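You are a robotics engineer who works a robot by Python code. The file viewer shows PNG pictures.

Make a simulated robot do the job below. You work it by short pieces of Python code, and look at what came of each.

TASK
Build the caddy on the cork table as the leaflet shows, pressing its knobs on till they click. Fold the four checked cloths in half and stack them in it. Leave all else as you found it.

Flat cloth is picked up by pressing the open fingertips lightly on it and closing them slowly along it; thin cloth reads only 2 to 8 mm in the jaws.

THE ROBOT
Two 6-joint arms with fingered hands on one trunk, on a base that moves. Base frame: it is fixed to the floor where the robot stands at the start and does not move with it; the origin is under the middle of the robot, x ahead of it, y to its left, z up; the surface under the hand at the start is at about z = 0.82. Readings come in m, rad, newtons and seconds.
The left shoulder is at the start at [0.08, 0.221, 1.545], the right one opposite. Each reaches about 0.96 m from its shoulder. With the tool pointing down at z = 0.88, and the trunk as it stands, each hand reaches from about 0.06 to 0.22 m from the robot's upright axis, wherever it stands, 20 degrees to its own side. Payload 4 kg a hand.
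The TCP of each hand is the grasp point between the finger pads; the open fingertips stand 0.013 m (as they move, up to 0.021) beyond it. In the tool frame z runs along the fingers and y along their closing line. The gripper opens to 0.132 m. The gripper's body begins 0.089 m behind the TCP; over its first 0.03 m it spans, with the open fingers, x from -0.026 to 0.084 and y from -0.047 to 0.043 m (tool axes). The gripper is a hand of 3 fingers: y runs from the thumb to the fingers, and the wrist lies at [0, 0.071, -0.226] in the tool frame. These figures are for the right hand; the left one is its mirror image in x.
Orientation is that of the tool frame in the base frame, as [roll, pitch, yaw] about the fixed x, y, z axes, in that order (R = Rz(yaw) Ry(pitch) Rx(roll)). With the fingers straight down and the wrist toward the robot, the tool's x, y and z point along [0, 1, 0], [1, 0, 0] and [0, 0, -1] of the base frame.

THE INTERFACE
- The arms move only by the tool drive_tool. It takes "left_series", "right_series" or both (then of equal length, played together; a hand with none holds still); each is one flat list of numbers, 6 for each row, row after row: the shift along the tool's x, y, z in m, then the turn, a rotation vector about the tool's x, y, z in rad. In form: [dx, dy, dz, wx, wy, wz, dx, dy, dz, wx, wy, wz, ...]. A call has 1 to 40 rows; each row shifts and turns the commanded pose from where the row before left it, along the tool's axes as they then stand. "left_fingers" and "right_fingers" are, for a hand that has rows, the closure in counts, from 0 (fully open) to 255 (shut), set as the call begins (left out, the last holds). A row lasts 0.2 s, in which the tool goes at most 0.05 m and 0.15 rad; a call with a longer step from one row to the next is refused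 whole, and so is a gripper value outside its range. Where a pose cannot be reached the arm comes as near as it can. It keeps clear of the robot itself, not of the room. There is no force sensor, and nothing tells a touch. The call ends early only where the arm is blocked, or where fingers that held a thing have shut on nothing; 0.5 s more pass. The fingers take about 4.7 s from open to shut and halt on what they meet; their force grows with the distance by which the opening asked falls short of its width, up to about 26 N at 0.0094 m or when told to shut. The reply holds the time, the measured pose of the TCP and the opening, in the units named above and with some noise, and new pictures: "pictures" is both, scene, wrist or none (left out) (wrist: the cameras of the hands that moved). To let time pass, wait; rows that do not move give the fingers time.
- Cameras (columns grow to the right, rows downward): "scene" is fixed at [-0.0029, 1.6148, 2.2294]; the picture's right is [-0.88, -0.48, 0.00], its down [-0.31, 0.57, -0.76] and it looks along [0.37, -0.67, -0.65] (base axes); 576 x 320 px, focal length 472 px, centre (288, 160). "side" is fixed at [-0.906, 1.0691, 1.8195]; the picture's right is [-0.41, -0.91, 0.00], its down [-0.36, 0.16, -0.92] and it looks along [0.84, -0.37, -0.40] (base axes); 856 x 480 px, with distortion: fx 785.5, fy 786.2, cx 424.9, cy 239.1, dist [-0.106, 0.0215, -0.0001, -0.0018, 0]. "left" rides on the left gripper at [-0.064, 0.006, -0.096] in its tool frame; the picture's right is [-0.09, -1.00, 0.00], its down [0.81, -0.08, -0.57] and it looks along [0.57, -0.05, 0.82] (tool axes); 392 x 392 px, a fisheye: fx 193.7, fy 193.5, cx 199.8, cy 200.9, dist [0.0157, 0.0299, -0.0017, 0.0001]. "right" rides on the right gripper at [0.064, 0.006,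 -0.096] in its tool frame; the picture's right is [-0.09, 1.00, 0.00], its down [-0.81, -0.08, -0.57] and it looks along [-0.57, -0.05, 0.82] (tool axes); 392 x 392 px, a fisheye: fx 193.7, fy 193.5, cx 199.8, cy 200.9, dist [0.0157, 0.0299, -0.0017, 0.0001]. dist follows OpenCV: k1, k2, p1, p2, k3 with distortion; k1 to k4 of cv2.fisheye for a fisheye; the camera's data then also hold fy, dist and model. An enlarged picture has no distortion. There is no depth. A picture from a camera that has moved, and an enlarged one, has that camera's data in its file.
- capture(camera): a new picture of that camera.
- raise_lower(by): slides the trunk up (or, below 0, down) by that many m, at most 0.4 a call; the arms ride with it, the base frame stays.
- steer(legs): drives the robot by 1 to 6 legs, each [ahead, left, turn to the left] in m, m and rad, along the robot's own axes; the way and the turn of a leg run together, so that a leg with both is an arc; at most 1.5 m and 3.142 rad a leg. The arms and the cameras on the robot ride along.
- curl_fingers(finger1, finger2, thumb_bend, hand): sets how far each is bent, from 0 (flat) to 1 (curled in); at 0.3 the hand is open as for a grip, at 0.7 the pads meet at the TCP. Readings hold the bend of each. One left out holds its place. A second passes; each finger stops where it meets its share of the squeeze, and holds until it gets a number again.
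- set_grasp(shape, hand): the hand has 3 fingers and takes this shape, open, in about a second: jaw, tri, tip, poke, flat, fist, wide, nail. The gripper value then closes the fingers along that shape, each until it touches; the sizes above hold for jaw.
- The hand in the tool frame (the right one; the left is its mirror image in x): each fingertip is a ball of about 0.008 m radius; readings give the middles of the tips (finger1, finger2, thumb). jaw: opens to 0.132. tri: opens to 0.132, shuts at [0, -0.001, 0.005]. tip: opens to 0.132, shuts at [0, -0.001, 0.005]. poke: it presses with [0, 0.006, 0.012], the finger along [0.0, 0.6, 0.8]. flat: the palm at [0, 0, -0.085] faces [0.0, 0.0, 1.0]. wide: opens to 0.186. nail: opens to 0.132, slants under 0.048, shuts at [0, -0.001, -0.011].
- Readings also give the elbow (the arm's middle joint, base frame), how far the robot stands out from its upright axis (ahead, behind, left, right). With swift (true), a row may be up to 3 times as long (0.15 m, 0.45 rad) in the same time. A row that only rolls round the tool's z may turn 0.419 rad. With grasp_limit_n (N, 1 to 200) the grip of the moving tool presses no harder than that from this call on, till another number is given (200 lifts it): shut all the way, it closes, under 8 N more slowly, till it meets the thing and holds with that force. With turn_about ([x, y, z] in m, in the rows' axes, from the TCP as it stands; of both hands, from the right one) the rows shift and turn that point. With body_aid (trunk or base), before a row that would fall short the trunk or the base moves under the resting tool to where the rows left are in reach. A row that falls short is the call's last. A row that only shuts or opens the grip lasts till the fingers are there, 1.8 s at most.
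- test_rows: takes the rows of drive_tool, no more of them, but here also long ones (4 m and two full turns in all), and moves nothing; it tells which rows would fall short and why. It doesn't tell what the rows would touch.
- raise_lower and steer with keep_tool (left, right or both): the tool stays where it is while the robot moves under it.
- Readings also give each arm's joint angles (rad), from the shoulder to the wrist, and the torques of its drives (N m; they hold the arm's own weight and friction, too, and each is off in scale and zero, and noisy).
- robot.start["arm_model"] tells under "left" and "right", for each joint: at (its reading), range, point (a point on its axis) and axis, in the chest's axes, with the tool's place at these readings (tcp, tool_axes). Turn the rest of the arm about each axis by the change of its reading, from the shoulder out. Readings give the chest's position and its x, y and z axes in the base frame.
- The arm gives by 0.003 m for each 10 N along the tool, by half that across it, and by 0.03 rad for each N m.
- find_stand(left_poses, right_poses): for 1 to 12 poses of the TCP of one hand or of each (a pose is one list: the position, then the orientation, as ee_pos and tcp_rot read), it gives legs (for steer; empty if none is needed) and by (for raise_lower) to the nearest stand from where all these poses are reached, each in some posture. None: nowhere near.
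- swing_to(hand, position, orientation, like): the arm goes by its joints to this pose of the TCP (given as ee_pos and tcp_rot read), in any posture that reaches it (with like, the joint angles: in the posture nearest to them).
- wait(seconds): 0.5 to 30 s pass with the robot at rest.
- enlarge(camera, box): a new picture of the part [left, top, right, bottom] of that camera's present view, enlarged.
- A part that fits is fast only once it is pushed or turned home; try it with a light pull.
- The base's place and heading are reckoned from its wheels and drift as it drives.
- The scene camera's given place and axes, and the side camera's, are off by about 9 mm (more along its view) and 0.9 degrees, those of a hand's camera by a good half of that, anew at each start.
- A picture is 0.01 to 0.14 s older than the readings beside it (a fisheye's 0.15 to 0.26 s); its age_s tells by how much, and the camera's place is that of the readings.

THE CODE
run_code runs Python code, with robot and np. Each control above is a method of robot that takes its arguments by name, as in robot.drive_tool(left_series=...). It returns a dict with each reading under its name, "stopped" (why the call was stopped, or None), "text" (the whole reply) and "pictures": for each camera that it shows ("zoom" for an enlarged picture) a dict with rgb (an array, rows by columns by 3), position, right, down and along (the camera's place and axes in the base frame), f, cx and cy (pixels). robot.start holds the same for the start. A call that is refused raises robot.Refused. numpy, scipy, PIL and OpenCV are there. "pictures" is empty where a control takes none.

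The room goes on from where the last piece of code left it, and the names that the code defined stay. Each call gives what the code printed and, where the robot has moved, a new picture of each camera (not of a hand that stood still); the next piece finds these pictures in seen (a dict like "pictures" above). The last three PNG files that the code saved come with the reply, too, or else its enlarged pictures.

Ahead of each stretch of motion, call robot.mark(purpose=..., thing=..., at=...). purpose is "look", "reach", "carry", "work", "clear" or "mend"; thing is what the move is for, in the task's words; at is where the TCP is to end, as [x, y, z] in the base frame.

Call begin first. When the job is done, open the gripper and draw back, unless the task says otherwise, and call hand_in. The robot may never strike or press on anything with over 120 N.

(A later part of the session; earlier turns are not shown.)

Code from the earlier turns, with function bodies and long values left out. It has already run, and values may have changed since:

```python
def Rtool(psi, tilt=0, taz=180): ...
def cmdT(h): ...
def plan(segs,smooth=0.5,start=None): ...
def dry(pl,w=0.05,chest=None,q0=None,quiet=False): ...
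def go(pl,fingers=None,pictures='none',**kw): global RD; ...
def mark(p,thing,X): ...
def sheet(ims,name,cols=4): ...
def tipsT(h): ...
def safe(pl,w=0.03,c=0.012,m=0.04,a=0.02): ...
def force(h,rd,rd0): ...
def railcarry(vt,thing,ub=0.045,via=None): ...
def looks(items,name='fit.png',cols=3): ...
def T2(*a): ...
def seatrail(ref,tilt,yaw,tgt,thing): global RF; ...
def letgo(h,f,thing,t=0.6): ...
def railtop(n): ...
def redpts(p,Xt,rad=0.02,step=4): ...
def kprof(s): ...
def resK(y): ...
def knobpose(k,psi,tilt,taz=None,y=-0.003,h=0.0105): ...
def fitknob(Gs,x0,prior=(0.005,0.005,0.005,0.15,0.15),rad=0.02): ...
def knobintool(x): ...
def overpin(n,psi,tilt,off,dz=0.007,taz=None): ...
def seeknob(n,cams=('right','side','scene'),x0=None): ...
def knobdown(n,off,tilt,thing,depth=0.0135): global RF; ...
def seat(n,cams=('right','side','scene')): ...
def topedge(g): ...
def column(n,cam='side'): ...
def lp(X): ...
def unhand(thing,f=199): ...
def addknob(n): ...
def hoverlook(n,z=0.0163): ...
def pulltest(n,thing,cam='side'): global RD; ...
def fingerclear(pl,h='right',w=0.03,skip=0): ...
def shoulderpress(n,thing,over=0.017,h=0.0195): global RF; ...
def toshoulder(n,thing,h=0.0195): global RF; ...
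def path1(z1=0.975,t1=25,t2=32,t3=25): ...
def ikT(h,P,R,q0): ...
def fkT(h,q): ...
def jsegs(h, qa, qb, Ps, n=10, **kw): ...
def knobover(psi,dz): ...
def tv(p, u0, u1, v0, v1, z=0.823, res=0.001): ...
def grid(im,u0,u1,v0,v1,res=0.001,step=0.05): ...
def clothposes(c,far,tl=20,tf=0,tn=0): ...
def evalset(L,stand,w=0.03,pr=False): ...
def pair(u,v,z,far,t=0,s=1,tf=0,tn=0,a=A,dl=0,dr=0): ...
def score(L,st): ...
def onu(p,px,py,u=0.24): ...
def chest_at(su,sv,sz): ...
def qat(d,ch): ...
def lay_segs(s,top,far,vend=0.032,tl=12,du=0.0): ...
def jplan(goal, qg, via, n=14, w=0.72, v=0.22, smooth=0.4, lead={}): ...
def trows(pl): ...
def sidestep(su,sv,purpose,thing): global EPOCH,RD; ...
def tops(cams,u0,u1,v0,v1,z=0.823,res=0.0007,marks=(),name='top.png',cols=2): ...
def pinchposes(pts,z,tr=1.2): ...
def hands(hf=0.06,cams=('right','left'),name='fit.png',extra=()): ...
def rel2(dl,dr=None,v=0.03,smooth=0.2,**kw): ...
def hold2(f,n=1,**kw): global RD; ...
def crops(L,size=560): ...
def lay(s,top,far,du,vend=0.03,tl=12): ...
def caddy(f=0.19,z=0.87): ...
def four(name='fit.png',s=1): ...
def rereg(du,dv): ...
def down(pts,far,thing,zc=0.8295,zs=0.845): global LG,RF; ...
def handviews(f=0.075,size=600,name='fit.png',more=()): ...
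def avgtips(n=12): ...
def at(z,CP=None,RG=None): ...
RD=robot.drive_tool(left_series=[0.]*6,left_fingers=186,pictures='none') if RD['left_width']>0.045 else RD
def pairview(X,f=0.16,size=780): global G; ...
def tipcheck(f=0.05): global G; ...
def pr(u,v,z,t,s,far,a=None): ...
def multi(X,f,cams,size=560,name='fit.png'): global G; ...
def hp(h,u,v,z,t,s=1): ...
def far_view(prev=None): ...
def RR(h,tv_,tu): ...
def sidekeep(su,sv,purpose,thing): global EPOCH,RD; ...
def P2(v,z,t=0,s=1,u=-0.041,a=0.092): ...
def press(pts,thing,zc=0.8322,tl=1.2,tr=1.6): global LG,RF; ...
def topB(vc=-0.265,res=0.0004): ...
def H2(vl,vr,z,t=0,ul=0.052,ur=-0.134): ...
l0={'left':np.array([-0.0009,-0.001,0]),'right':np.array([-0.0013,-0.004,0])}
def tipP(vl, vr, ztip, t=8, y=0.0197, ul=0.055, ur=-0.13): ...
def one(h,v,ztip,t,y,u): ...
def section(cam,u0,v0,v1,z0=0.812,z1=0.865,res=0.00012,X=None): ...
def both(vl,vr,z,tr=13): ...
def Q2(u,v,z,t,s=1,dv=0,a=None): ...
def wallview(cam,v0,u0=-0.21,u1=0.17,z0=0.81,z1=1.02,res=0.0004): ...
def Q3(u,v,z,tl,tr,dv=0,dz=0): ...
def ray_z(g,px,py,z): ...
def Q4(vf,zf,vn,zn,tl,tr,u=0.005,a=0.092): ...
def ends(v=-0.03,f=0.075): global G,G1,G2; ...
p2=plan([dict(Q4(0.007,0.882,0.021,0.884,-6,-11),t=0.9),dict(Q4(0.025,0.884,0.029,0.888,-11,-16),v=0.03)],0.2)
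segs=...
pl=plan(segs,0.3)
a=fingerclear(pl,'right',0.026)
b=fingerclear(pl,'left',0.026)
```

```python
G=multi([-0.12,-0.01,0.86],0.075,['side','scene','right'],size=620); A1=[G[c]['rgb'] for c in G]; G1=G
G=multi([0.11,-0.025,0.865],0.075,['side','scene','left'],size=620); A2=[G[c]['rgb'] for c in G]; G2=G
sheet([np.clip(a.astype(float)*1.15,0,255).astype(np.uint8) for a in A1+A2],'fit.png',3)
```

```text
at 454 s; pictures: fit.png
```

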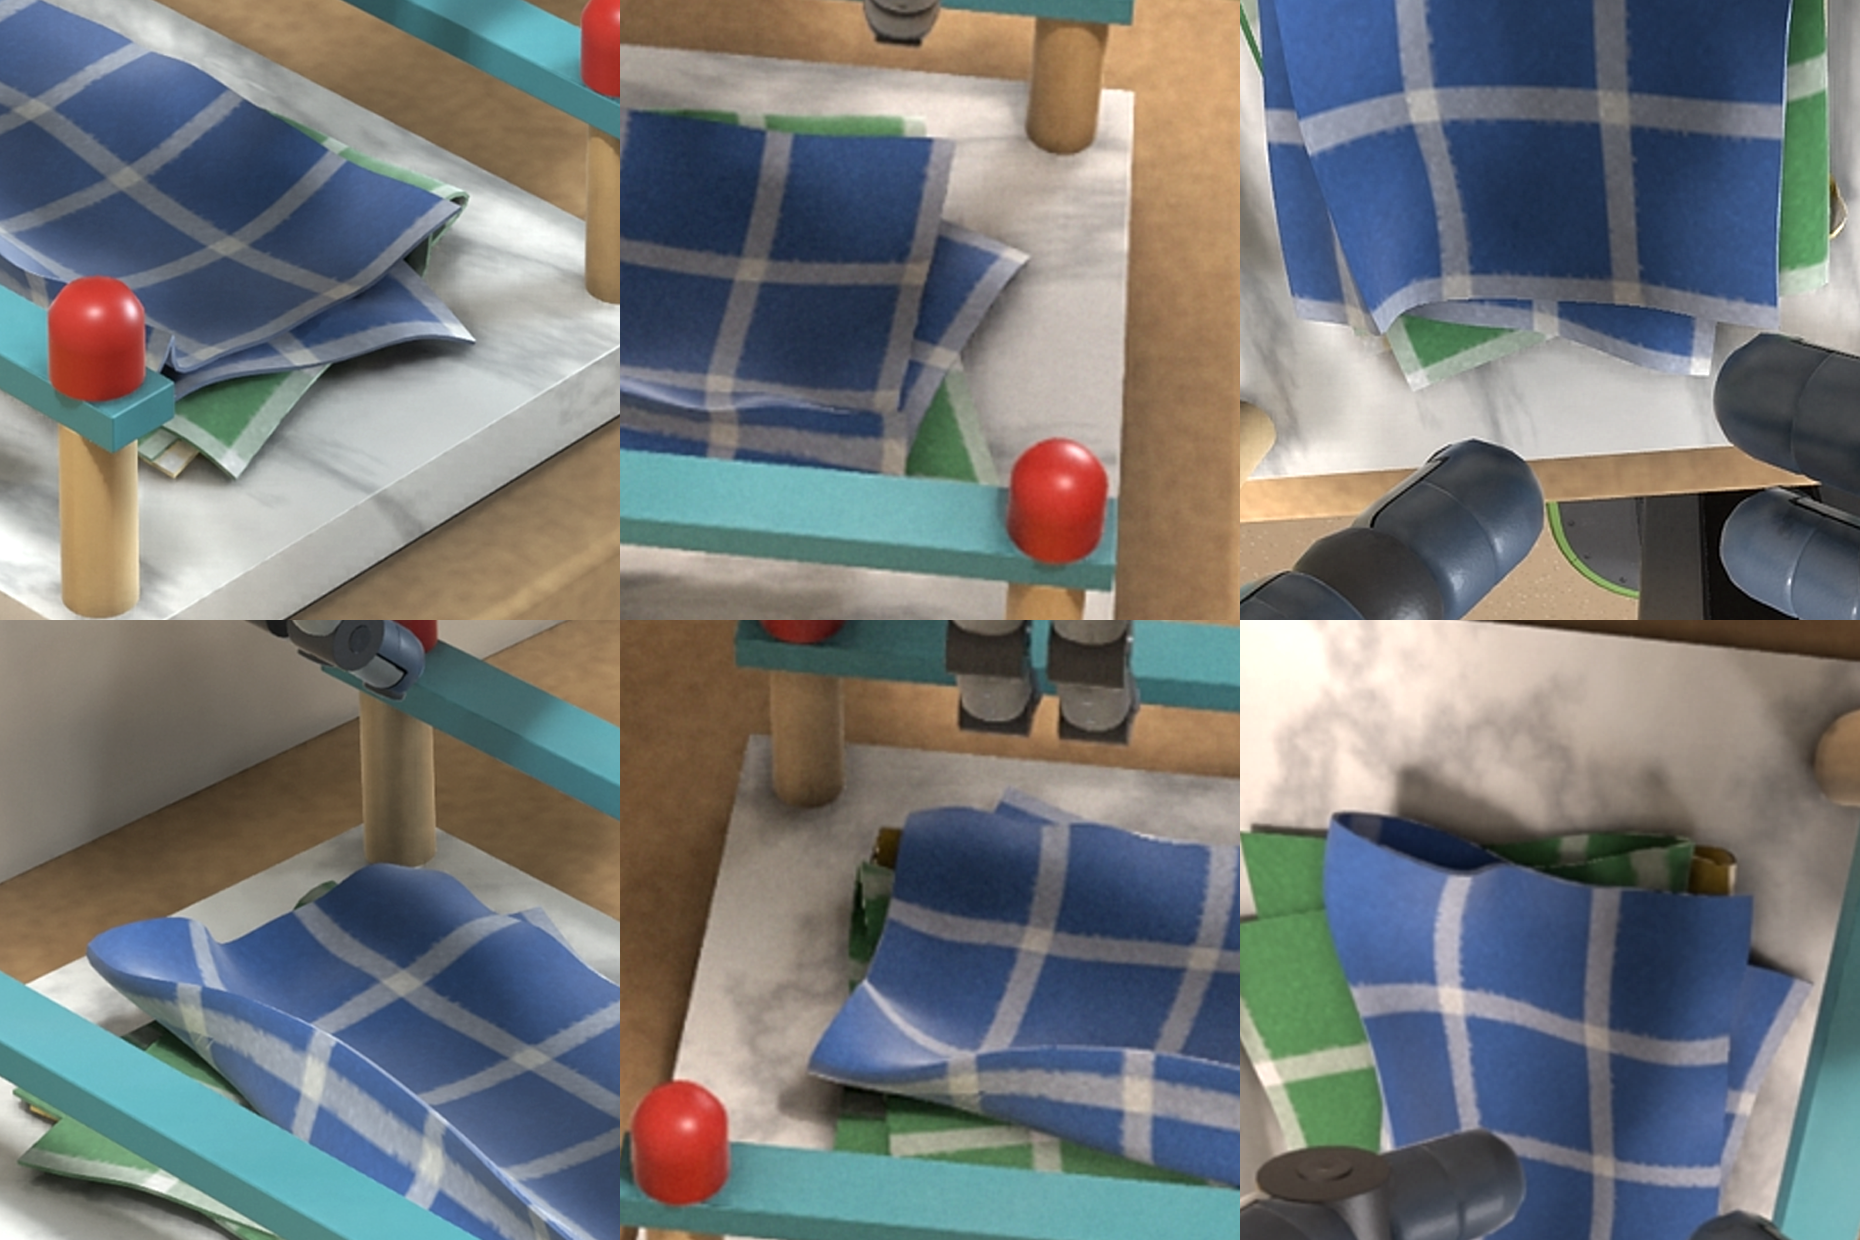

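```python
G=G1; a=T2(('side',475,341),('scene',1029,258),('right',1708,376)); b=T2(('side',463,203),('scene',955,141),('right',1779,324)); print('near bottom',a,'top',b,np.linalg.norm(a[0]-b[0]),np.linalg.norm((a[0]-b[0])[:2]))
print('near stripes',T2(('side',228,250),('scene',753,268),('right',1615,107))[0],T2(('side',100,283),('scene',722,384),('right',1422,104))[0])
G=G2; o=620; print('far bottom',T2(('side',540,907-o),('scene',1008,790-o),('left',1812,982-o)),'crest end',T2(('side',92,945-o),('scene',812,1068-o),('left',1335,816-o)))
print('far stripes',T2(('side',403,980-o),('scene',1037,940-o),('left',1600,1036-o))[0],T2(('side',527,1060-o),('scene',1197,955-o),('left',1602,1172-o))[0],'crest',T2(('side',325,1033-o),('scene',1138,1051-o))[0], T2(('side',190,987-o),('scene',960,1055-o))[0],'edge',T2(('side',517,917-o),('scene',1057,826-o),('left',1728,1050-o))[0])
print('far top corner',ray_z(G2['left'],1752-1240,897-o,0.864))
```

```text
near bottom (array([-0.1448, -0.0449,  0.8461]), [0.0017, 0.002, 0.0036]) top (array([-0.1236, -0.0621,  0.8674]), [0.0013, 0.002, 0.0025]) 0.03460746393244197 0.02723232437060541
near stripes [-0.0768 -0.0284  0.8492] [-0.0717  0.0127  0.8546]
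far bottom (array([ 0.1005, -0.0947,  0.8459]), [0.002, 0.0021, 0.0034]) crest end (array([0.1313, 0.0235, 0.8699]), [0.0027, 0.0023, 0.0026])
far stripes [ 0.0853 -0.036   0.8559] [ 0.0446 -0.0388  0.8517] crest [0.0541 0.0195 0.8788] [0.0959 0.0244 0.8764] edge [ 0.0845 -0.0716  0.8591]
far top corner [ 0.1202 -0.0731  0.864 ]
at 454 s; pictures: none, as the robot has not moved
```

```python
def PP(u,v,z,tl,tr,a=0.092): return {'left':(np.array([u+a,v,z]),Rtool(90,tl,90)),'right':(np.array([u-a,v,z]),Rtool(-90,tr,90))}
for sv in(-0.255,-0.267,-0.28):
    print('pinch',sv,evalset([('p',PP(-0.041,-0.44,0.833,-2,-2))],(-0.489,sv,0,1.49),0.034))
for sv in(-0.09,-0.05,-0.02):
  for sz in(1.49,1.55,1.60):
    L=[('a',PP(0,-0.12,1.135,4,-4)),('b',PP(0,0.055,1.135,4,-6)),('c',PP(0,0.055,1.07,4,-6)),('d',PP(0,-0.06,0.98,2,-4)),('e',PP(0,0.03,0.895,-6,-10))]
    print(sv,sz,[evalset([x],(-0.489,sv,0,sz),0.005)[::2]+(evalset([x],(-0.489,sv,0,sz),0.005)[3],) for x in L])
```

```text
pinch -0.255 (0.31, (0.005, 'shelf', 46), 0.047, 0.0)
pinch -0.267 (0.42, (0.011, 'shelf', 46), 0.047, 0.0)
pinch -0.28 (0.45, (0.011, 'stand', 8), 0.047, 0.0)
-0.09 1.49 [(0.03, 0.043, 0.0), (-0.03, -0.016, 0.0), (0.08, -0.006, 0.0), (0.4, 0.043, 0.0), (0.46, 0.04, 0.0)]
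-0.09 1.55 [(0.17, 0.05, 0.0), (0.07, -0.007, 0.0), (0.18, 0.004, 0.0), (0.53, 0.05, 0.0), (0.63, 0.049, 0.0)]
-0.09 1.6 [(0.28, 0.051, 0.0), (0.16, 0.001, 0.0), (0.28, 0.017, 0.0), (0.64, 0.05, 0.0), (0.71, 0.049, 0.0)]
-0.05 1.49 [(-0.03, 0.051, 0.0), (0.02, -0.004, 0.0), (0.13, 0.007, 0.0), (0.42, 0.05, 0.0), (0.51, 0.049, 0.0)]
-0.05 1.55 [(0.1, 0.051, 0.0), (0.12, 0.007, 0.0), (0.24, 0.018, 0.0), (0.55, 0.05, 0.0), (0.68, 0.049, 0.0)]
-0.05 1.6 [(0.21, 0.051, 0.0), (0.21, 0.014, 0.0), (0.34, 0.03, 0.0), (0.66, 0.05, 0.0), (0.66, 0.049, 0.0)]
-0.02 1.49 [(-0.08, 0.051, 0.0), (0.06, 0.006, 0.0), (0.17, 0.018, 0.0), (0.36, 0.05, 0.0), (0.55, 0.049, 0.0)]
-0.02 1.55 [(0.04, 0.051, 0.0), (0.16, 0.017, 0.0), (0.28, 0.028, 0.0), (0.5, 0.05, 0.0), (0.72, 0.049, 0.0)]
-0.02 1.6 [(0.15, 0.051, 0.0), (0.25, 0.024, 0.0), (0.38, 0.041, 0.0), (0.6, 0.05, 0.0), (0.61, 0.049, 0.0)]
at 454 s; pictures: none, as the robot has not moved
```

```python
def Q5(u,v,z,tl,tr,a=0.092,dv=0): 
    d=PP(u,v,z,tl,tr,a); return {h:(d[h][0]-l0[h]+[0,dv if h=='left' else -dv,0],d[h][1]) for h in d}
segs=[dict(Q5(-0.03,-0.10,0.968,5,2),v=0.2),dict(Q5(-0.042,-0.16,0.952,6,3),v=0.2),dict(Q5(-0.048,-0.208,0.893,6,3),v=0.16),dict(Q5(-0.05,-0.238,0.856,6,2),v=0.12),dict(Q5(-0.05,-0.252,0.847,5,1),v=0.07)]
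pl=plan(segs,0.3); a=fingerclear(pl,'right',0.034); b=fingerclear(pl,'left',0.034)
ok=True
for s in np.linspace(0,0.18,7):
    r=evalset([('r',PP(-0.05,-0.252-s,0.847,5,1))],(-0.489,-0.092-s,0,1.49),0.034); print(round(s,3),r); ok&=r[1][0]>=0.012
if ok and min(a,b)>0.008 and safe(pl,0.034):
    mark('reach','pink cloth',pl['right'][-1][0]); go(pl,fingers={'left':189,'right':189})
    sidestep(-0.490,-0.270,'reach','pink cloth')
    topB(-0.50)
```

```text
fingers to caddy (0.02, 'postH4', 4)
fingers to caddy (0.04, 'railR', 4)
0.0 (0.44, (0.027, 'shelf', 44), 0.049, 0.0)
0.03 (0.44, (0.02, 'shelf', 41), 0.049, 0.0)
0.06 (0.44, (0.019, 'shelf', 41), 0.049, 0.0)
0.09 (0.44, (0.019, 'shelf', 41), 0.049, 0.0)
0.12 (0.44, (0.019, 'shelf', 41), 0.049, 0.0)
0.15 (0.44, (0.019, 'shelf', 41), 0.049, 0.0)
0.18 (0.44, (0.019, 'shelf', 41), 0.049, 0.0)
left rows 11 margin (0.37, 'j', 6, 0) clear (0.027, 'shelf', 44, 10) err 0 dq 0.1 end [-0.55  0.5   0.84  0.78 -1.02  1.81]
right rows 11 margin (0.41, 'j', 6, 4) clear (0.074, 'postH4', 19, 7) err 0 dq 0.09 end [-0.01 -0.28  1.83  0.68 -1.55  1.56]
between arms (0.031, 50, 20, 0)
left T [ 0.0418 -0.2532  0.8457] off cmd mm [-1.1 -2.2 -1.3] deg [ 0.21 -0.29 -0.23] w 0.0336 tq [1.49, 17.95, -0.99, 6.42, 0.44, 0.13, 0.11]
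right T [-0.1416 -0.2523  0.8463] off cmd mm [-0.9 -4.3 -0.7] deg [-0.01  0.   -0.03] w 0.0352 tq [-1.45, 4.34, -0.34, 5.6, 0.33, 0.25, 0.13]
None 458.9
[-0.4901 -0.2707  1.4902] -0.28
left T [ 0.0408 -0.4261  0.8454] off cmd mm [-1.  -1.3 -1.5] deg [ 0.26 -0.28 -0.24] w 0.0336 tq [0.69, 17.77, -0.76, 6.67, 0.55, 0.09, 0.08]
right T [-0.1426 -0.4263  0.8462] off cmd mm [-0.8 -4.5 -0.7] deg [ 0.04  0.01 -0.16] w 0.0352 tq [-1.53, 4.5, -0.37, 5.53, 0.4, 0.23, 0.1]
at 459 s; pictures: scene, right, left, side, top.png
```

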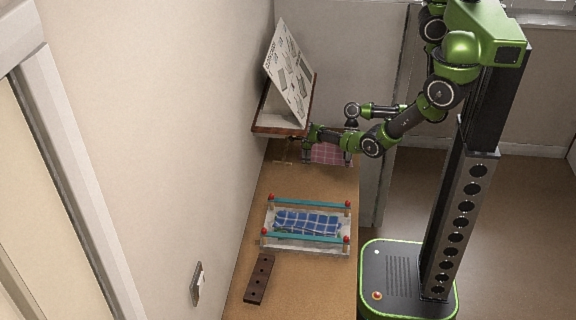

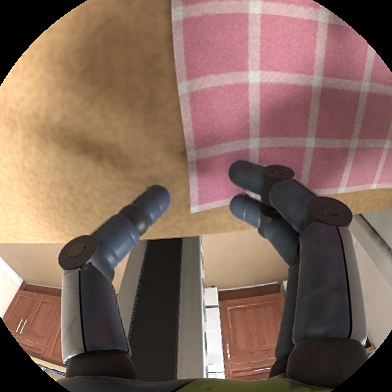

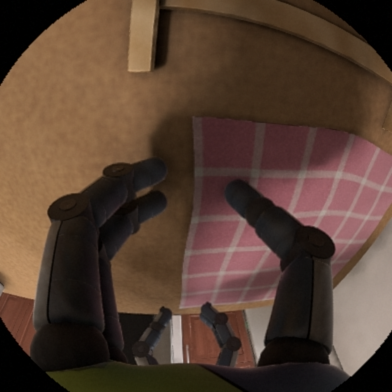

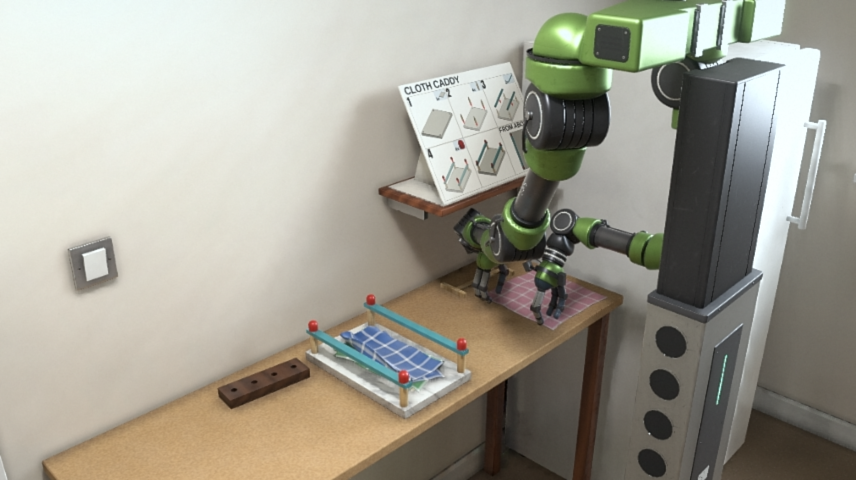

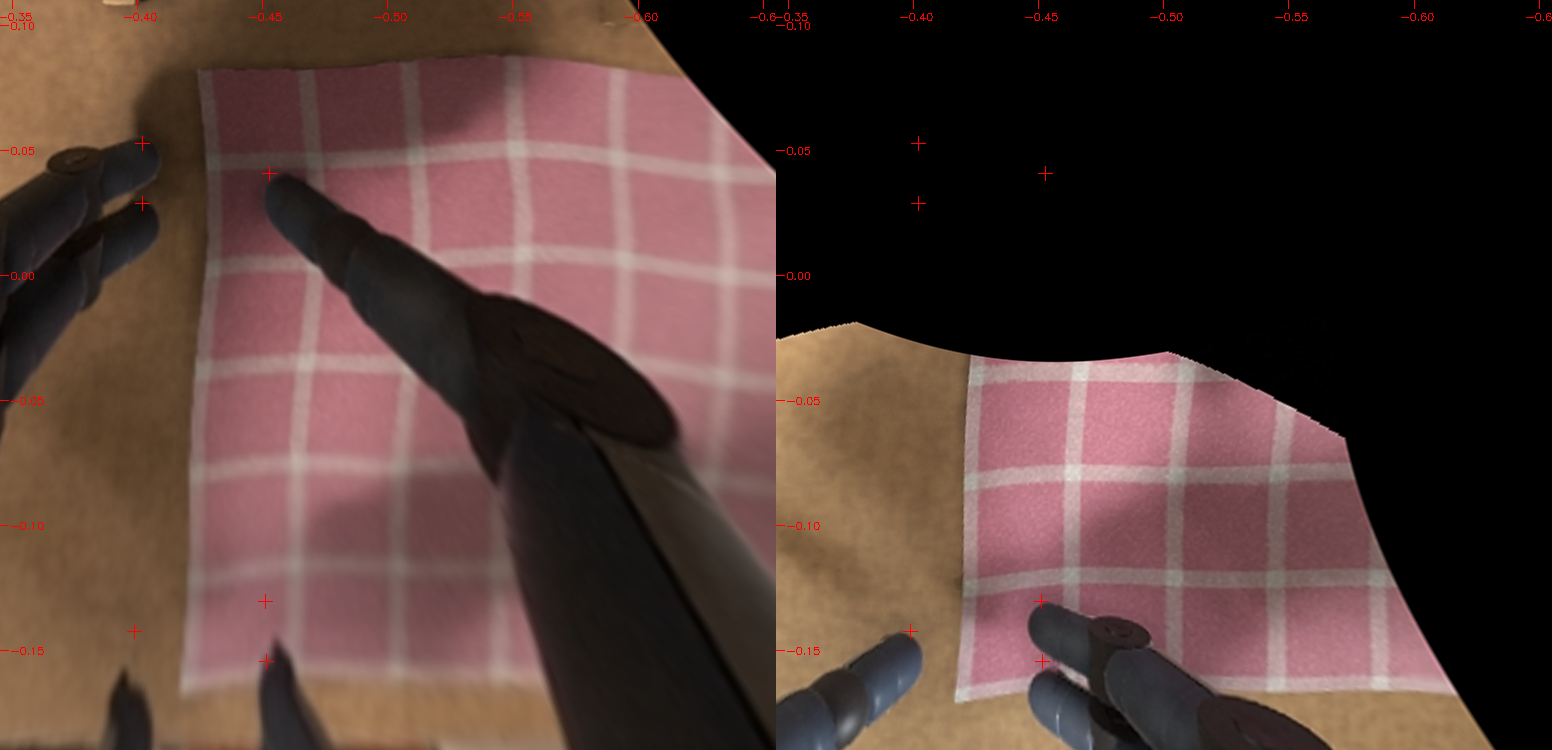

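```python
l0={'left':np.array([-0.001,-0.0013,0]),'right':np.array([-0.0008,-0.0045,0])}
def Q6(vf,vn,z,tl,tr,uf=0.0475,un=-0.1355): return {'left':(np.array([uf,vf,z])-l0['left'],Rtool(90,tl,90)),'right':(np.array([un,vn,z])-l0['right'],Rtool(-90,tr,90))}
RF=RD
pl=plan([dict(Q6(-0.440,-0.432,0.8405,0,-0.5),v=0.05,w=0.3),dict(Q6(-0.440,-0.432,0.8322,-1.2,-1.0),v=0.02)],0.2)
p2=plan([dict(Q6(-0.4275,-0.4195,0.8315,-2,-2),t=0.8),dict(Q6(-0.4275,-0.4195,0.8315,-2,-2),t=0.2)],0.2,start={h:pl[h][-1] for h in pl}); dry(p2,0.02)
if safe(pl,0.034,c=0.01):
    mark('reach','pink cloth',pl['right'][-1][0]); go(pl)
    for h in('left','right'): print(np.round(tipsT(h),4).tolist(),force(h,RD,RF))
    mark('work','pink cloth',p2['right'][-1][0]); go(p2,fingers={'left':226,'right':226},grasp_limit_n=12)
    for h in('left','right'): print(np.round(tipsT(h),4).tolist(),force(h,RD,RF))
    topB(-0.47,res=0.00035); handviews(f=0.06,size=640,more=[('side',[-0.04,-0.45,0.835],0.14),('scene',[-0.04,-0.45,0.835],0.14)])
```

```text
left rows 6 margin (0.53, 'j', 4, 0) clear (0.014, 'stand', 8, 0) err 0 dq 0.02 end [-0.59  0.61  0.63  0.68 -0.95  1.84]
right rows 6 margin (0.46, 'j', 6, 0) clear (0.086, 'table', 18, 4) err 0 dq 0.01 end [-0.   -0.25  1.75  0.73 -1.52  1.52]
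between arms (0.045, 21, 22, 0)
left rows 5 margin (0.53, 'j', 4, 5) clear (0.014, 'shelf', 46, 3) err 0 dq 0.11 end [-0.6   0.65  0.57  0.71 -0.92  1.82]
right rows 5 margin (0.45, 'j', 6, 2) clear (0.087, 'table', 18, 5) err 0 dq 0.02 end [ 0.03 -0.25  1.76  0.71 -1.54  1.5 ]
between arms (0.045, 21, 22, 3)
left T [ 0.0476 -0.4403  0.8349] off cmd mm [-0.9 -1.6  2.7] deg [-0.31 -0.4  -0.34] w 0.034 tq [1.18, 16.25, -0.64, 3.17, -0.36, 0.48, -0.11]
right T [-0.1355 -0.4312  0.8348] off cmd mm [-0.8 -3.7  2.6] deg [-0.51 -0.4  -0.03] w 0.0358 tq [-1.96, 2.96, -0.29, 2.81, 0.22, 0.22, 0.1]
[[0.0597, -0.4155, 0.8297], [0.0358, -0.4155, 0.8308], [0.0473, -0.4651, 0.8306]] [2.5 9.9]
[[-0.1233, -0.4558, 0.8291], [-0.1473, -0.4564, 0.8303], [-0.1354, -0.4036, 0.831]] [5.6 8.1]
left T [ 0.0485 -0.4279  0.8323] off cmd mm [ 0.  -1.7  0.8] deg [-0.19 -0.17 -0.06] w 0.018 tq [1.15, 17.14, -0.99, 5.1, 0.06, 0.15, 0.13]
right T [-0.1352 -0.4193  0.8341] off cmd mm [-0.5 -4.3  2.6] deg [-0.71  0.11 -0.03] w 0.0248 tq [-1.73, 2.23, -0.34, 2.69, 0.2, 0.59, -0.04]
[[0.0608, -0.4206, 0.8305], [0.0369, -0.4217, 0.8295], [0.0485, -0.4446, 0.8316]] [1.1 4.5]
[[-0.1234, -0.4381, 0.8298], [-0.1466, -0.446, 0.8296], [-0.1353, -0.4069, 0.8327]] [8.1 8.4]
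at 463 s; pictures: scene, right, left, side, top.png, fit.png
```

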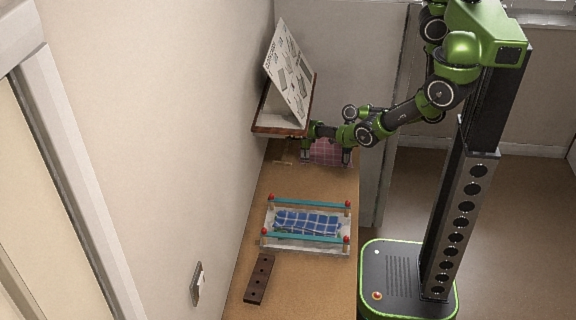

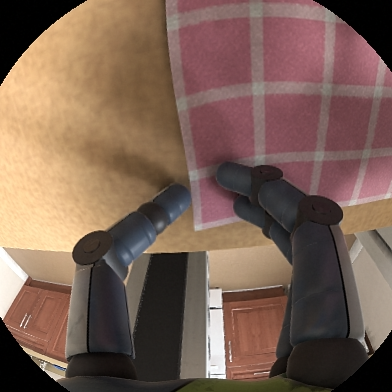

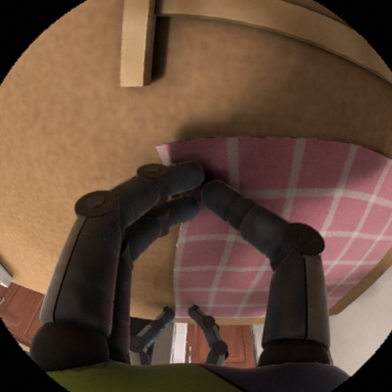

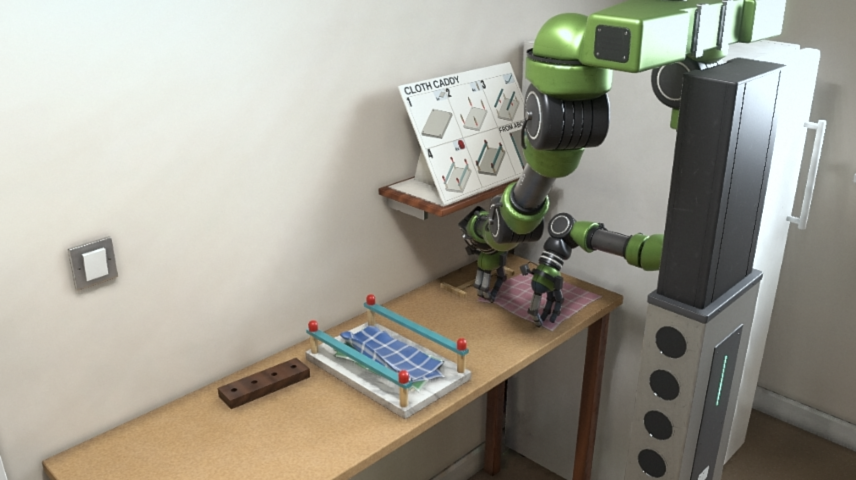

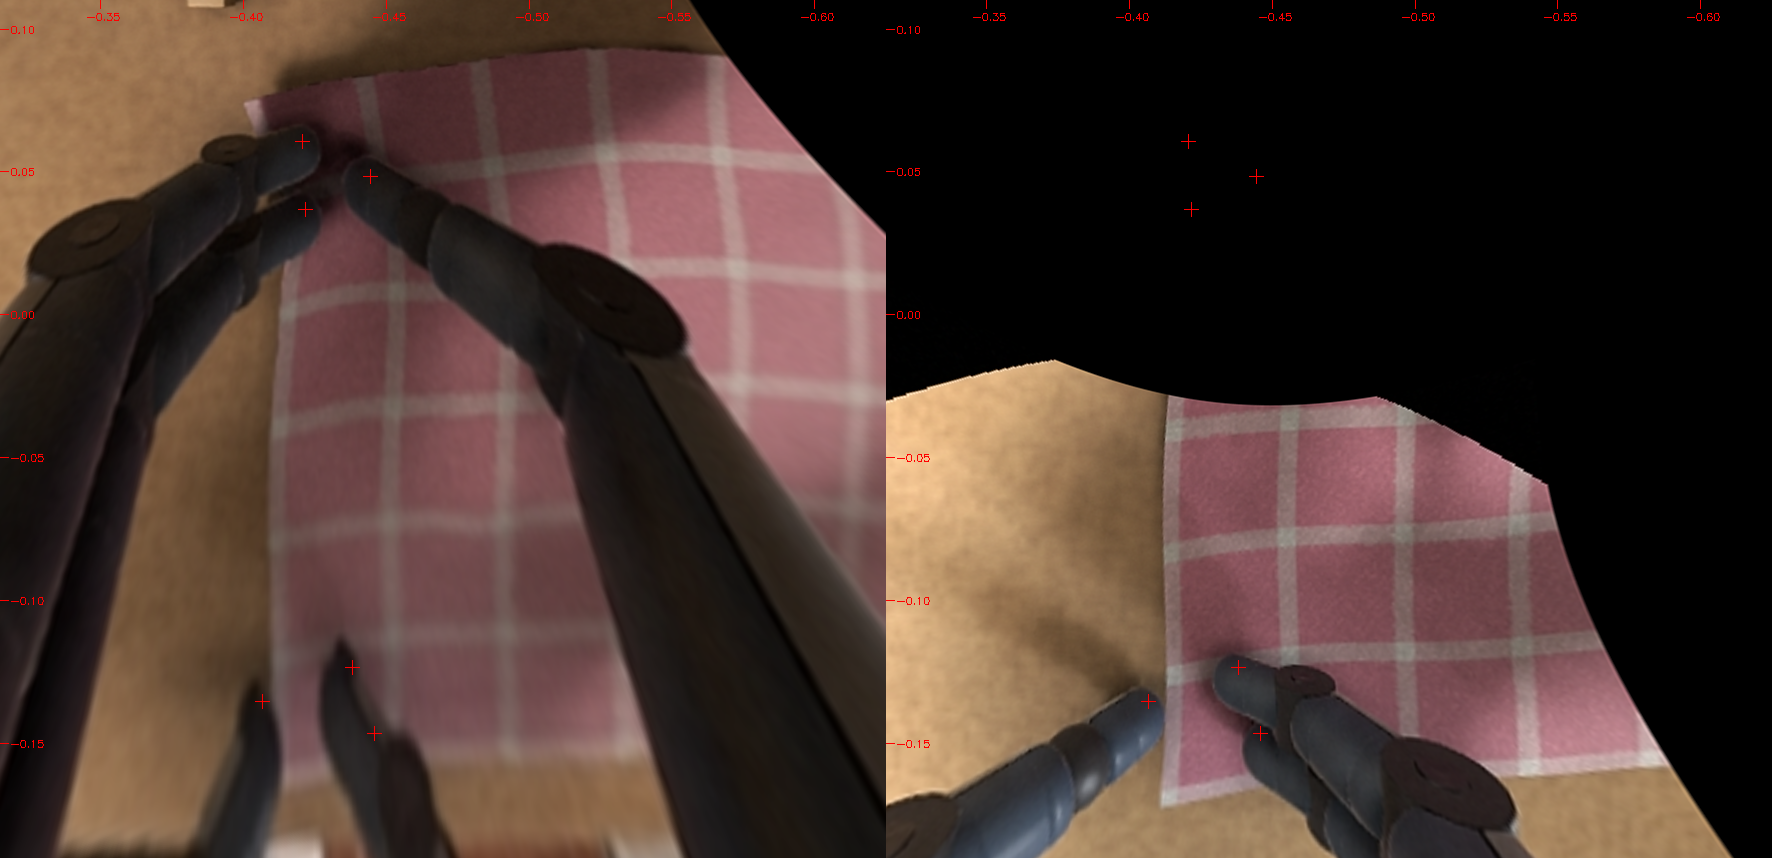

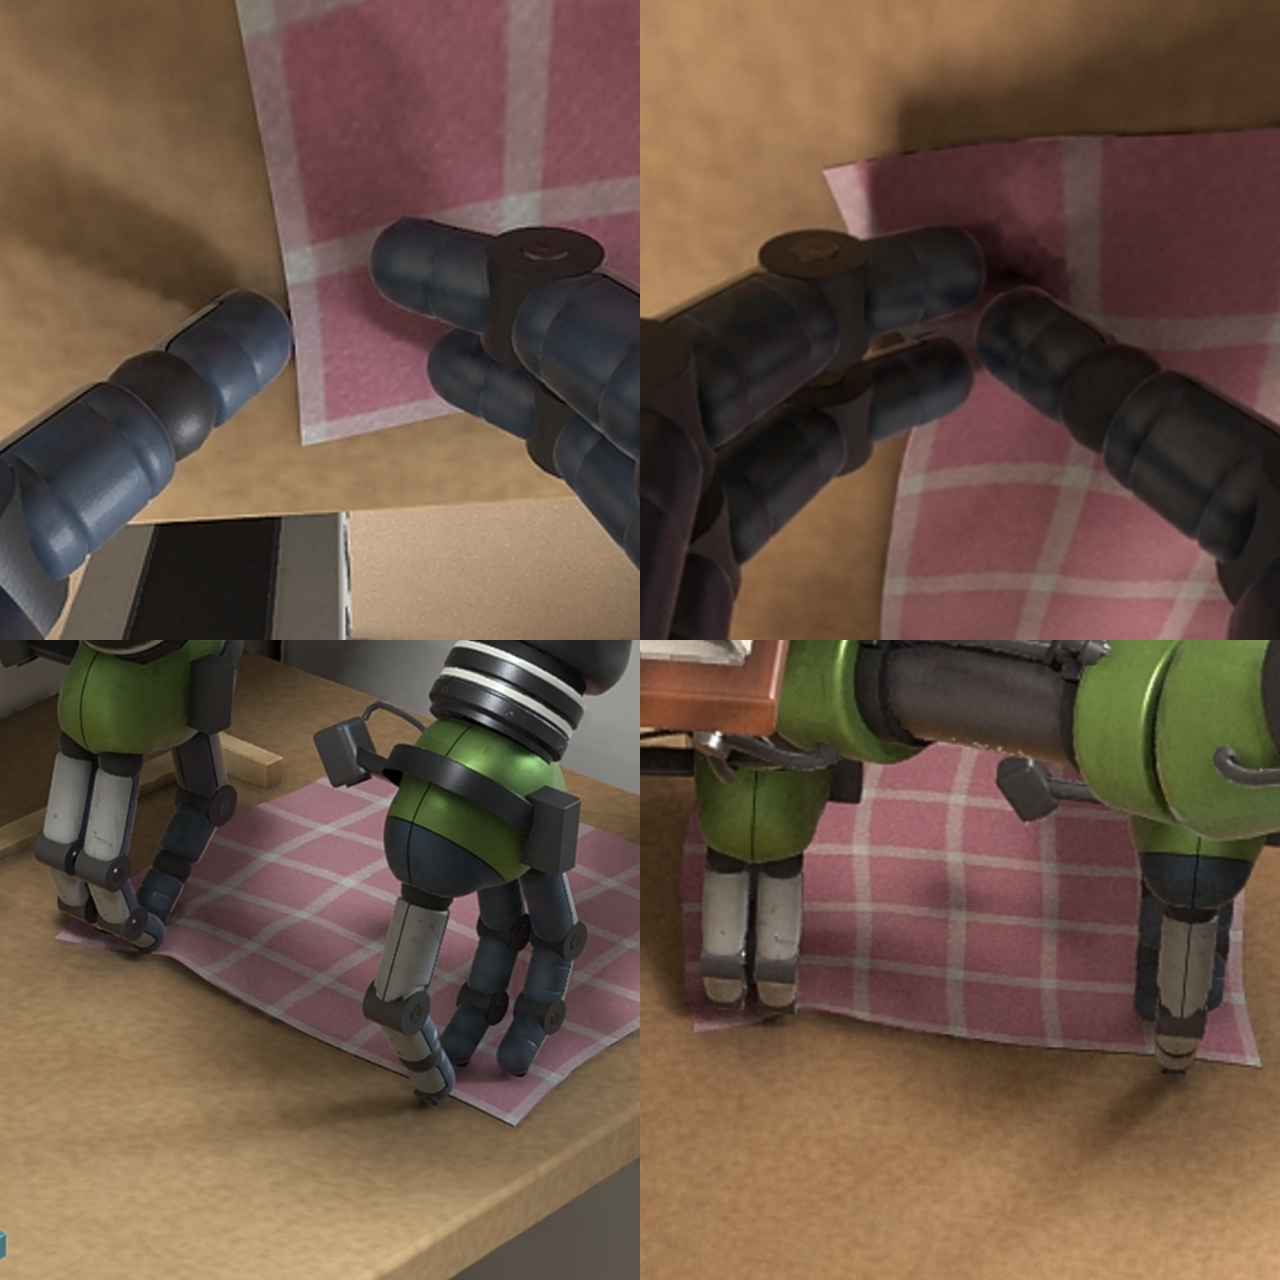

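```python
yy=0.0197
def edgeP(vl,vr,z,t=8): return dict(left=one('left',vl,z,t,yy,0.044),right=one('right',vr,z+0.0003,t+2,yy,-0.139))
up={h:(cmdT(h)[0]+[0,0,0.009],Rtool(90 if h=='left' else -90,2,90)) for h in('left','right')}
segs=[dict(up,v=0.04,w=0.4),dict(edgeP(-0.4085,-0.4115,0.837),v=0.04,w=0.35),dict(edgeP(-0.4085,-0.4115,0.8275),v=0.025),dict(edgeP(-0.4085,-0.4115,0.8275),t=0.1),dict(edgeP(-0.4375,-0.4405,0.8275),v=0.03)]
pl=plan(segs,0.15)
if safe(pl,0.024,c=0.008):
    mark('mend','pink cloth',pl['right'][-1][0]); go(pl,fingers={'left':210,'right':210})
    for h in('left','right'): print(np.round(tipsT(h),4).tolist(),force(h,RD,RF))
    topB(-0.49,res=0.00035); handviews(f=0.06,size=640,more=[('side',[-0.04,-0.46,0.835],0.14),('scene',[-0.04,-0.46,0.835],0.14)])
```

```text
left rows 12 margin (0.58, 'j', 4, 0) clear (0.014, 'stand', 7, 1) err 0 dq 0.07 end [-0.58  0.6   0.61  0.91 -0.91  1.68]
right rows 12 margin (0.47, 'j', 6, 12) clear (0.086, 'table', 18, 0) err 0 dq 0.07 end [-0.03 -0.27  1.81  0.52 -1.53  1.58]
between arms (0.045, 21, 22, 0)
left T [ 0.0463 -0.4532  0.8377] off cmd mm [1.3 1.8 2.5] deg [ 0.52 -0.4  -0.28] w 0.0236 tq [-2.53, 14.44, -1.26, 3.02, 1.07, -0.05, 0.17]
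right T [-0.1382 -0.455   0.8383] off cmd mm [-0.  -0.4  2.2] deg [ 0.23 -0.11  0.08] w 0.0228 tq [-0.19, 2.34, -0.38, 3.48, -1.03, 0.27, 0.12]
[[0.0585, -0.4393, 0.8314], [0.0341, -0.4308, 0.8298], [0.0457, -0.4742, 0.836]] [5.5 9.9]
[[-0.1257, -0.4745, 0.8367], [-0.1503, -0.4739, 0.8361], [-0.1382, -0.4344, 0.8305]] [7.8 6. ]
at 466 s; pictures: scene, right, left, side, top.png, fit.png
```

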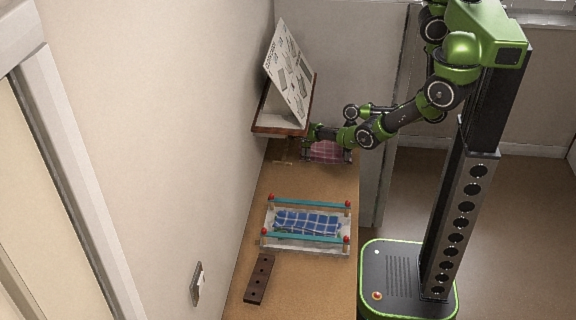

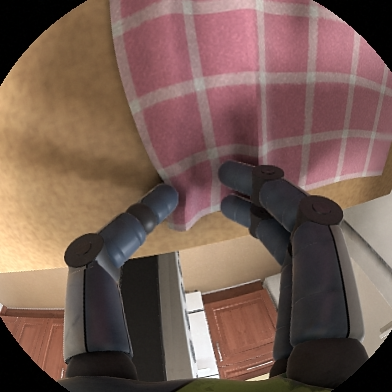

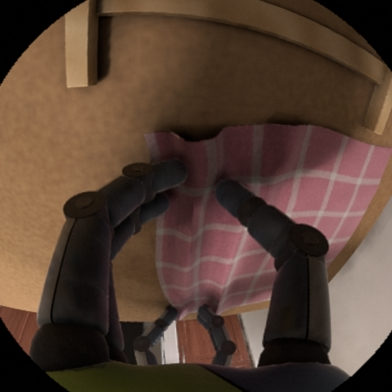

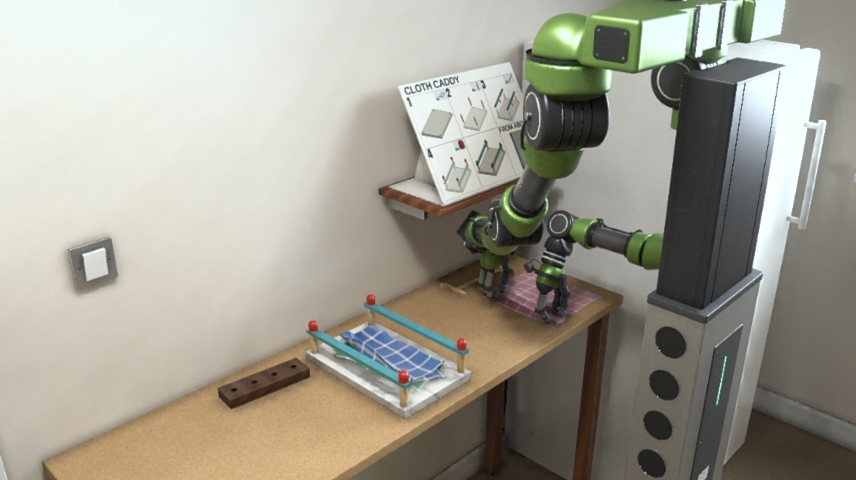

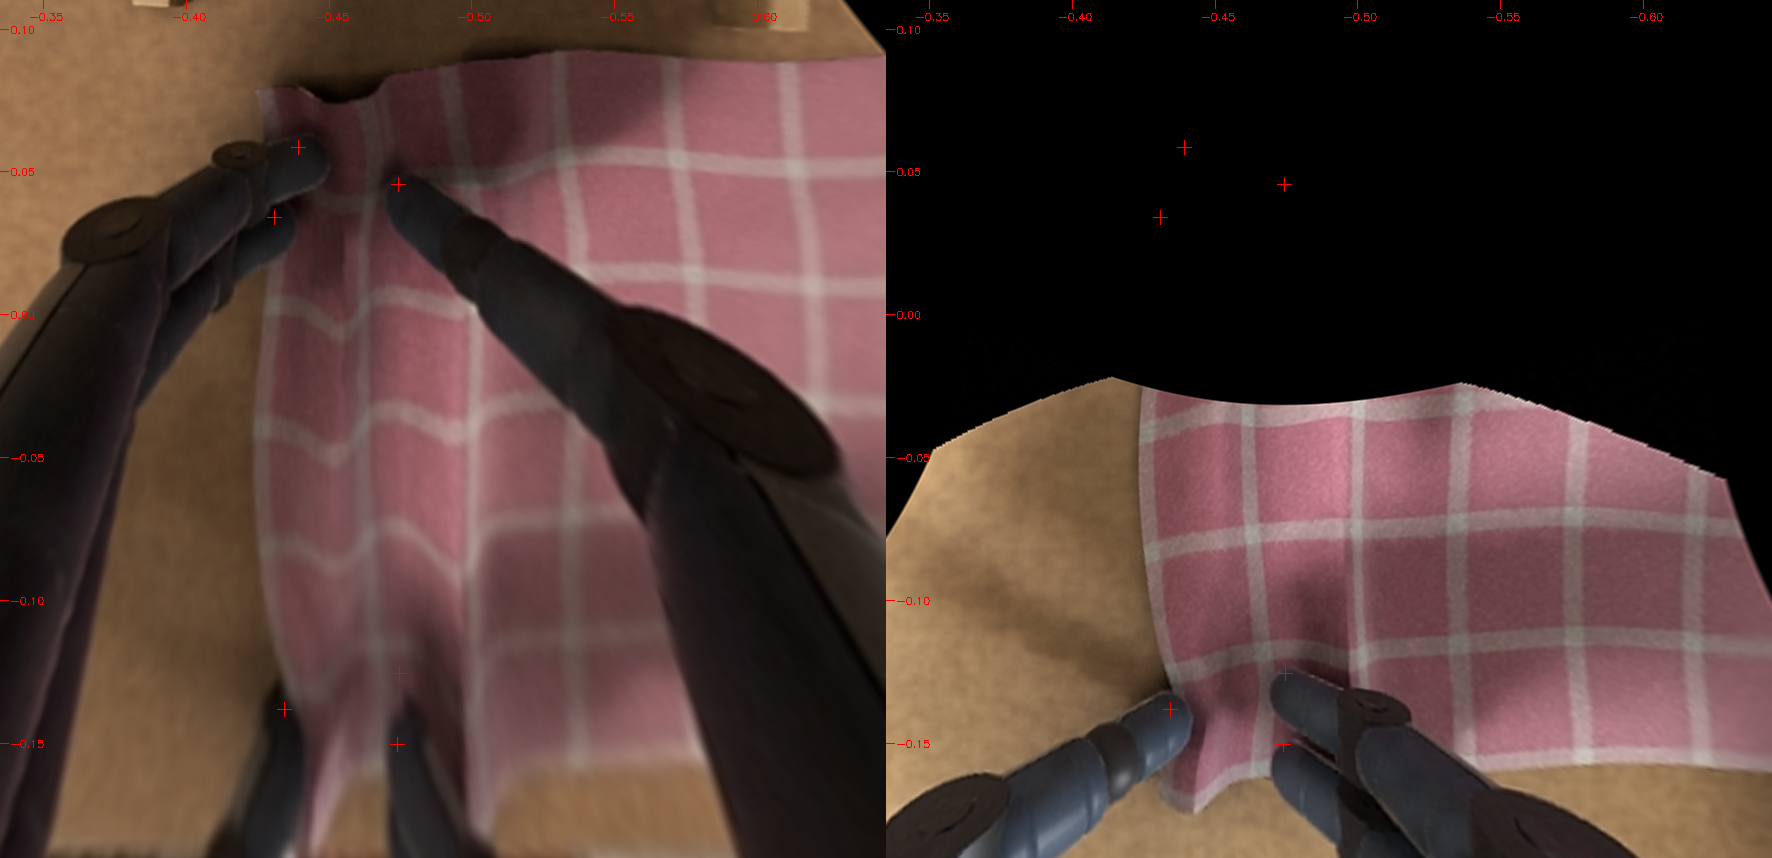

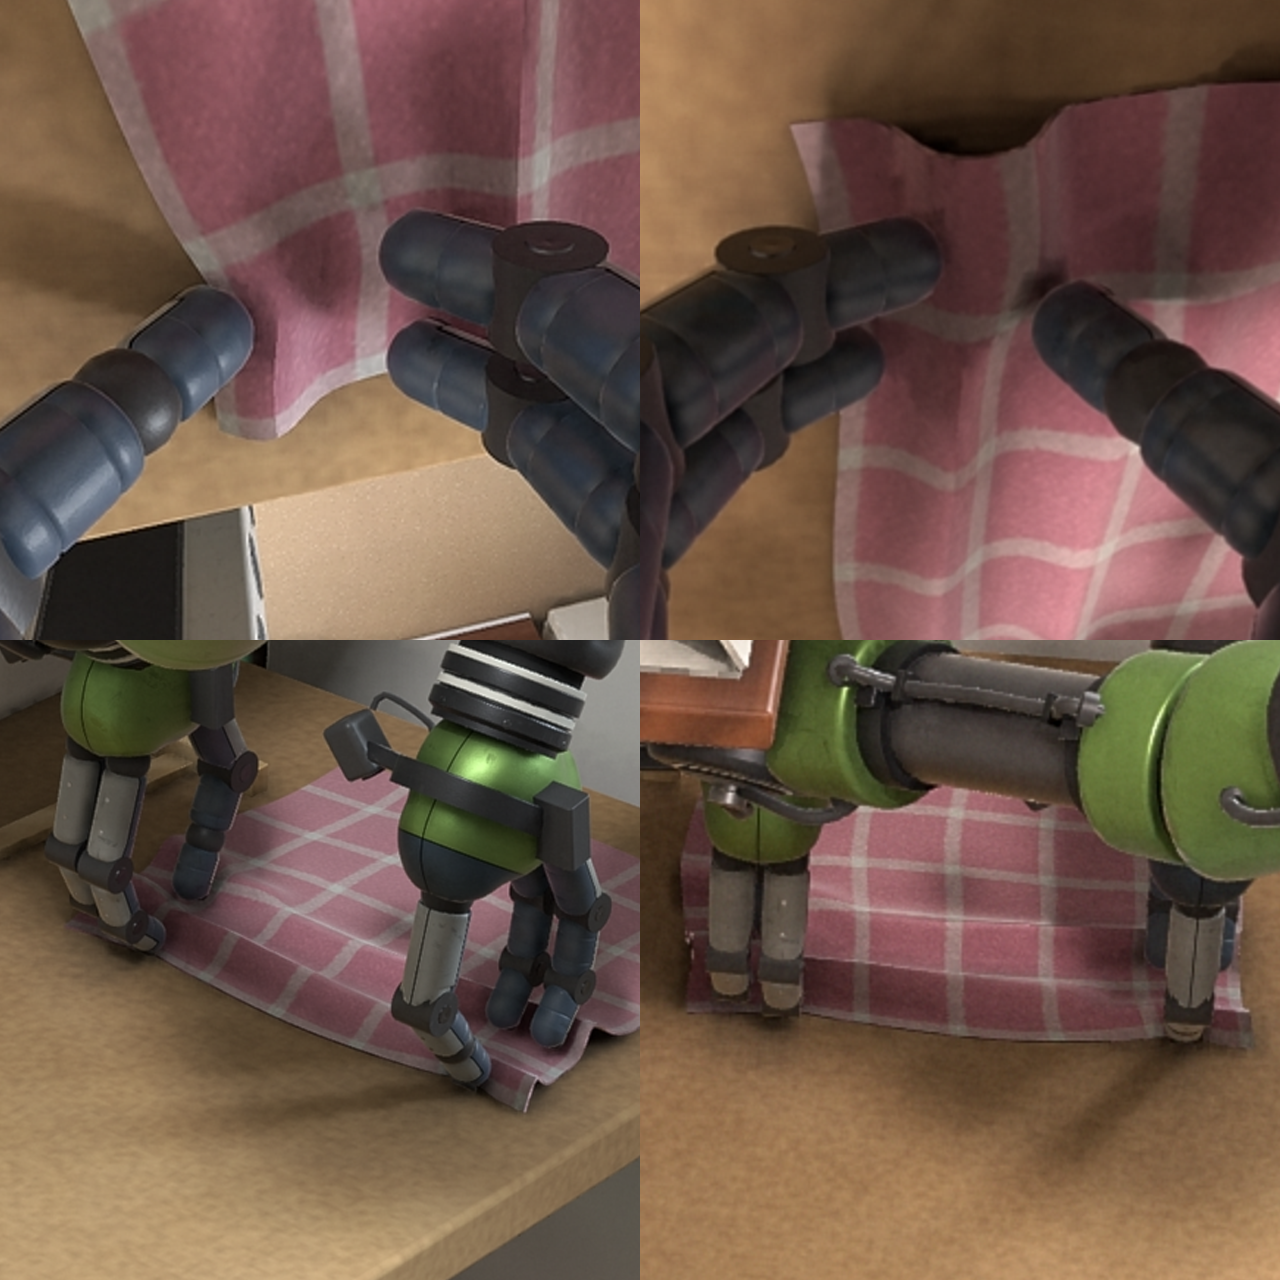

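```python
def Q7(vf,vn,z,tl,tr): return Q6(vf,vn,z,tl,tr,uf=0.0455,un=-0.1385)
pl=plan([dict(Q7(-0.4555,-0.456,0.8328,0.5,1.2),v=0.02,w=0.25)],0.15)
p2=plan([dict(Q7(-0.4555,-0.456,0.8320,0.5,1.2),t=0.6)],0.2,start={h:pl[h][-1] for h in pl})
if safe(pl,0.024,c=0.008):
    mark('work','pink cloth',pl['right'][-1][0]); go(pl)
    for h in('left','right'): print(np.round(tipsT(h),4).tolist(),force(h,RD,RF))
    go(p2,fingers={'left':236,'right':236},grasp_limit_n=12)
    for h in('left','right'): print(np.round(tipsT(h),4).tolist(),force(h,RD,RF))
    topB(-0.49,res=0.00035); handviews(f=0.05,size=640,more=[('side',[-0.04,-0.46,0.835],0.14),('scene',[-0.04,-0.46,0.835],0.14)])
```

```text
left rows 4 margin (0.42, 'j', 4, 4) clear (0.014, 'shelf', 46, 4) err 0 dq 0.05 end [-0.62  0.7   0.46  0.77 -0.86  1.77]
right rows 4 margin (0.42, 'j', 6, 4) clear (0.087, 'table', 19, 0) err 0 dq 0.05 end [ 0.09 -0.26  1.77  0.67 -1.59  1.46]
between arms (0.046, 21, 22, 0)
left T [ 0.0466 -0.4532  0.8352] off cmd mm [0.1 1.  2.4] deg [ 0.29 -0.29 -0.23] w 0.0236 tq [-1.47, 17.64, -0.93, 4.15, 1.01, 0.9, -0.17]
right T [-0.1387 -0.4547  0.8348] off cmd mm [-1.  -3.2  2. ] deg [-0.21 -0.29 -0.03] w 0.0216 tq [-1.64, 3.3, -0.36, 3.71, 0.47, 0.06, 0.14]
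[[0.0585, -0.4334, 0.8303], [0.0344, -0.4333, 0.8296], [0.0461, -0.4739, 0.8309]] [0.2 7.2]
[[-0.1262, -0.4738, 0.8304], [-0.1509, -0.4747, 0.8298], [-0.1388, -0.4357, 0.8299]] [4.4 5.4]
left T [ 0.0466 -0.4547  0.8336] off cmd mm [ 0.1 -0.5  1.6] deg [ 0.29 -0.4  -0.23] w 0.0078 tq [-0.57, 17.91, -0.53, 3.81, 0.37, 0.22, 0.1]
right T [-0.1386 -0.4549  0.8334] off cmd mm [-0.9 -3.4  1.4] deg [-0.09 -0.4  -0.03] w 0.0068 tq [-1.05, 3.55, -0.31, 3.88, 0.05, 0.08, 0.17]
[[0.058, -0.4444, 0.8292], [0.0353, -0.4446, 0.8293], [0.0465, -0.4616, 0.8317]] [-0.2  8.2]
[[-0.1266, -0.4633, 0.8303], [-0.15, -0.4642, 0.8295], [-0.1386, -0.4455, 0.8302]] [3.5 4.9]
at 469 s; pictures: scene, right, left, side, top.png, fit.png
```

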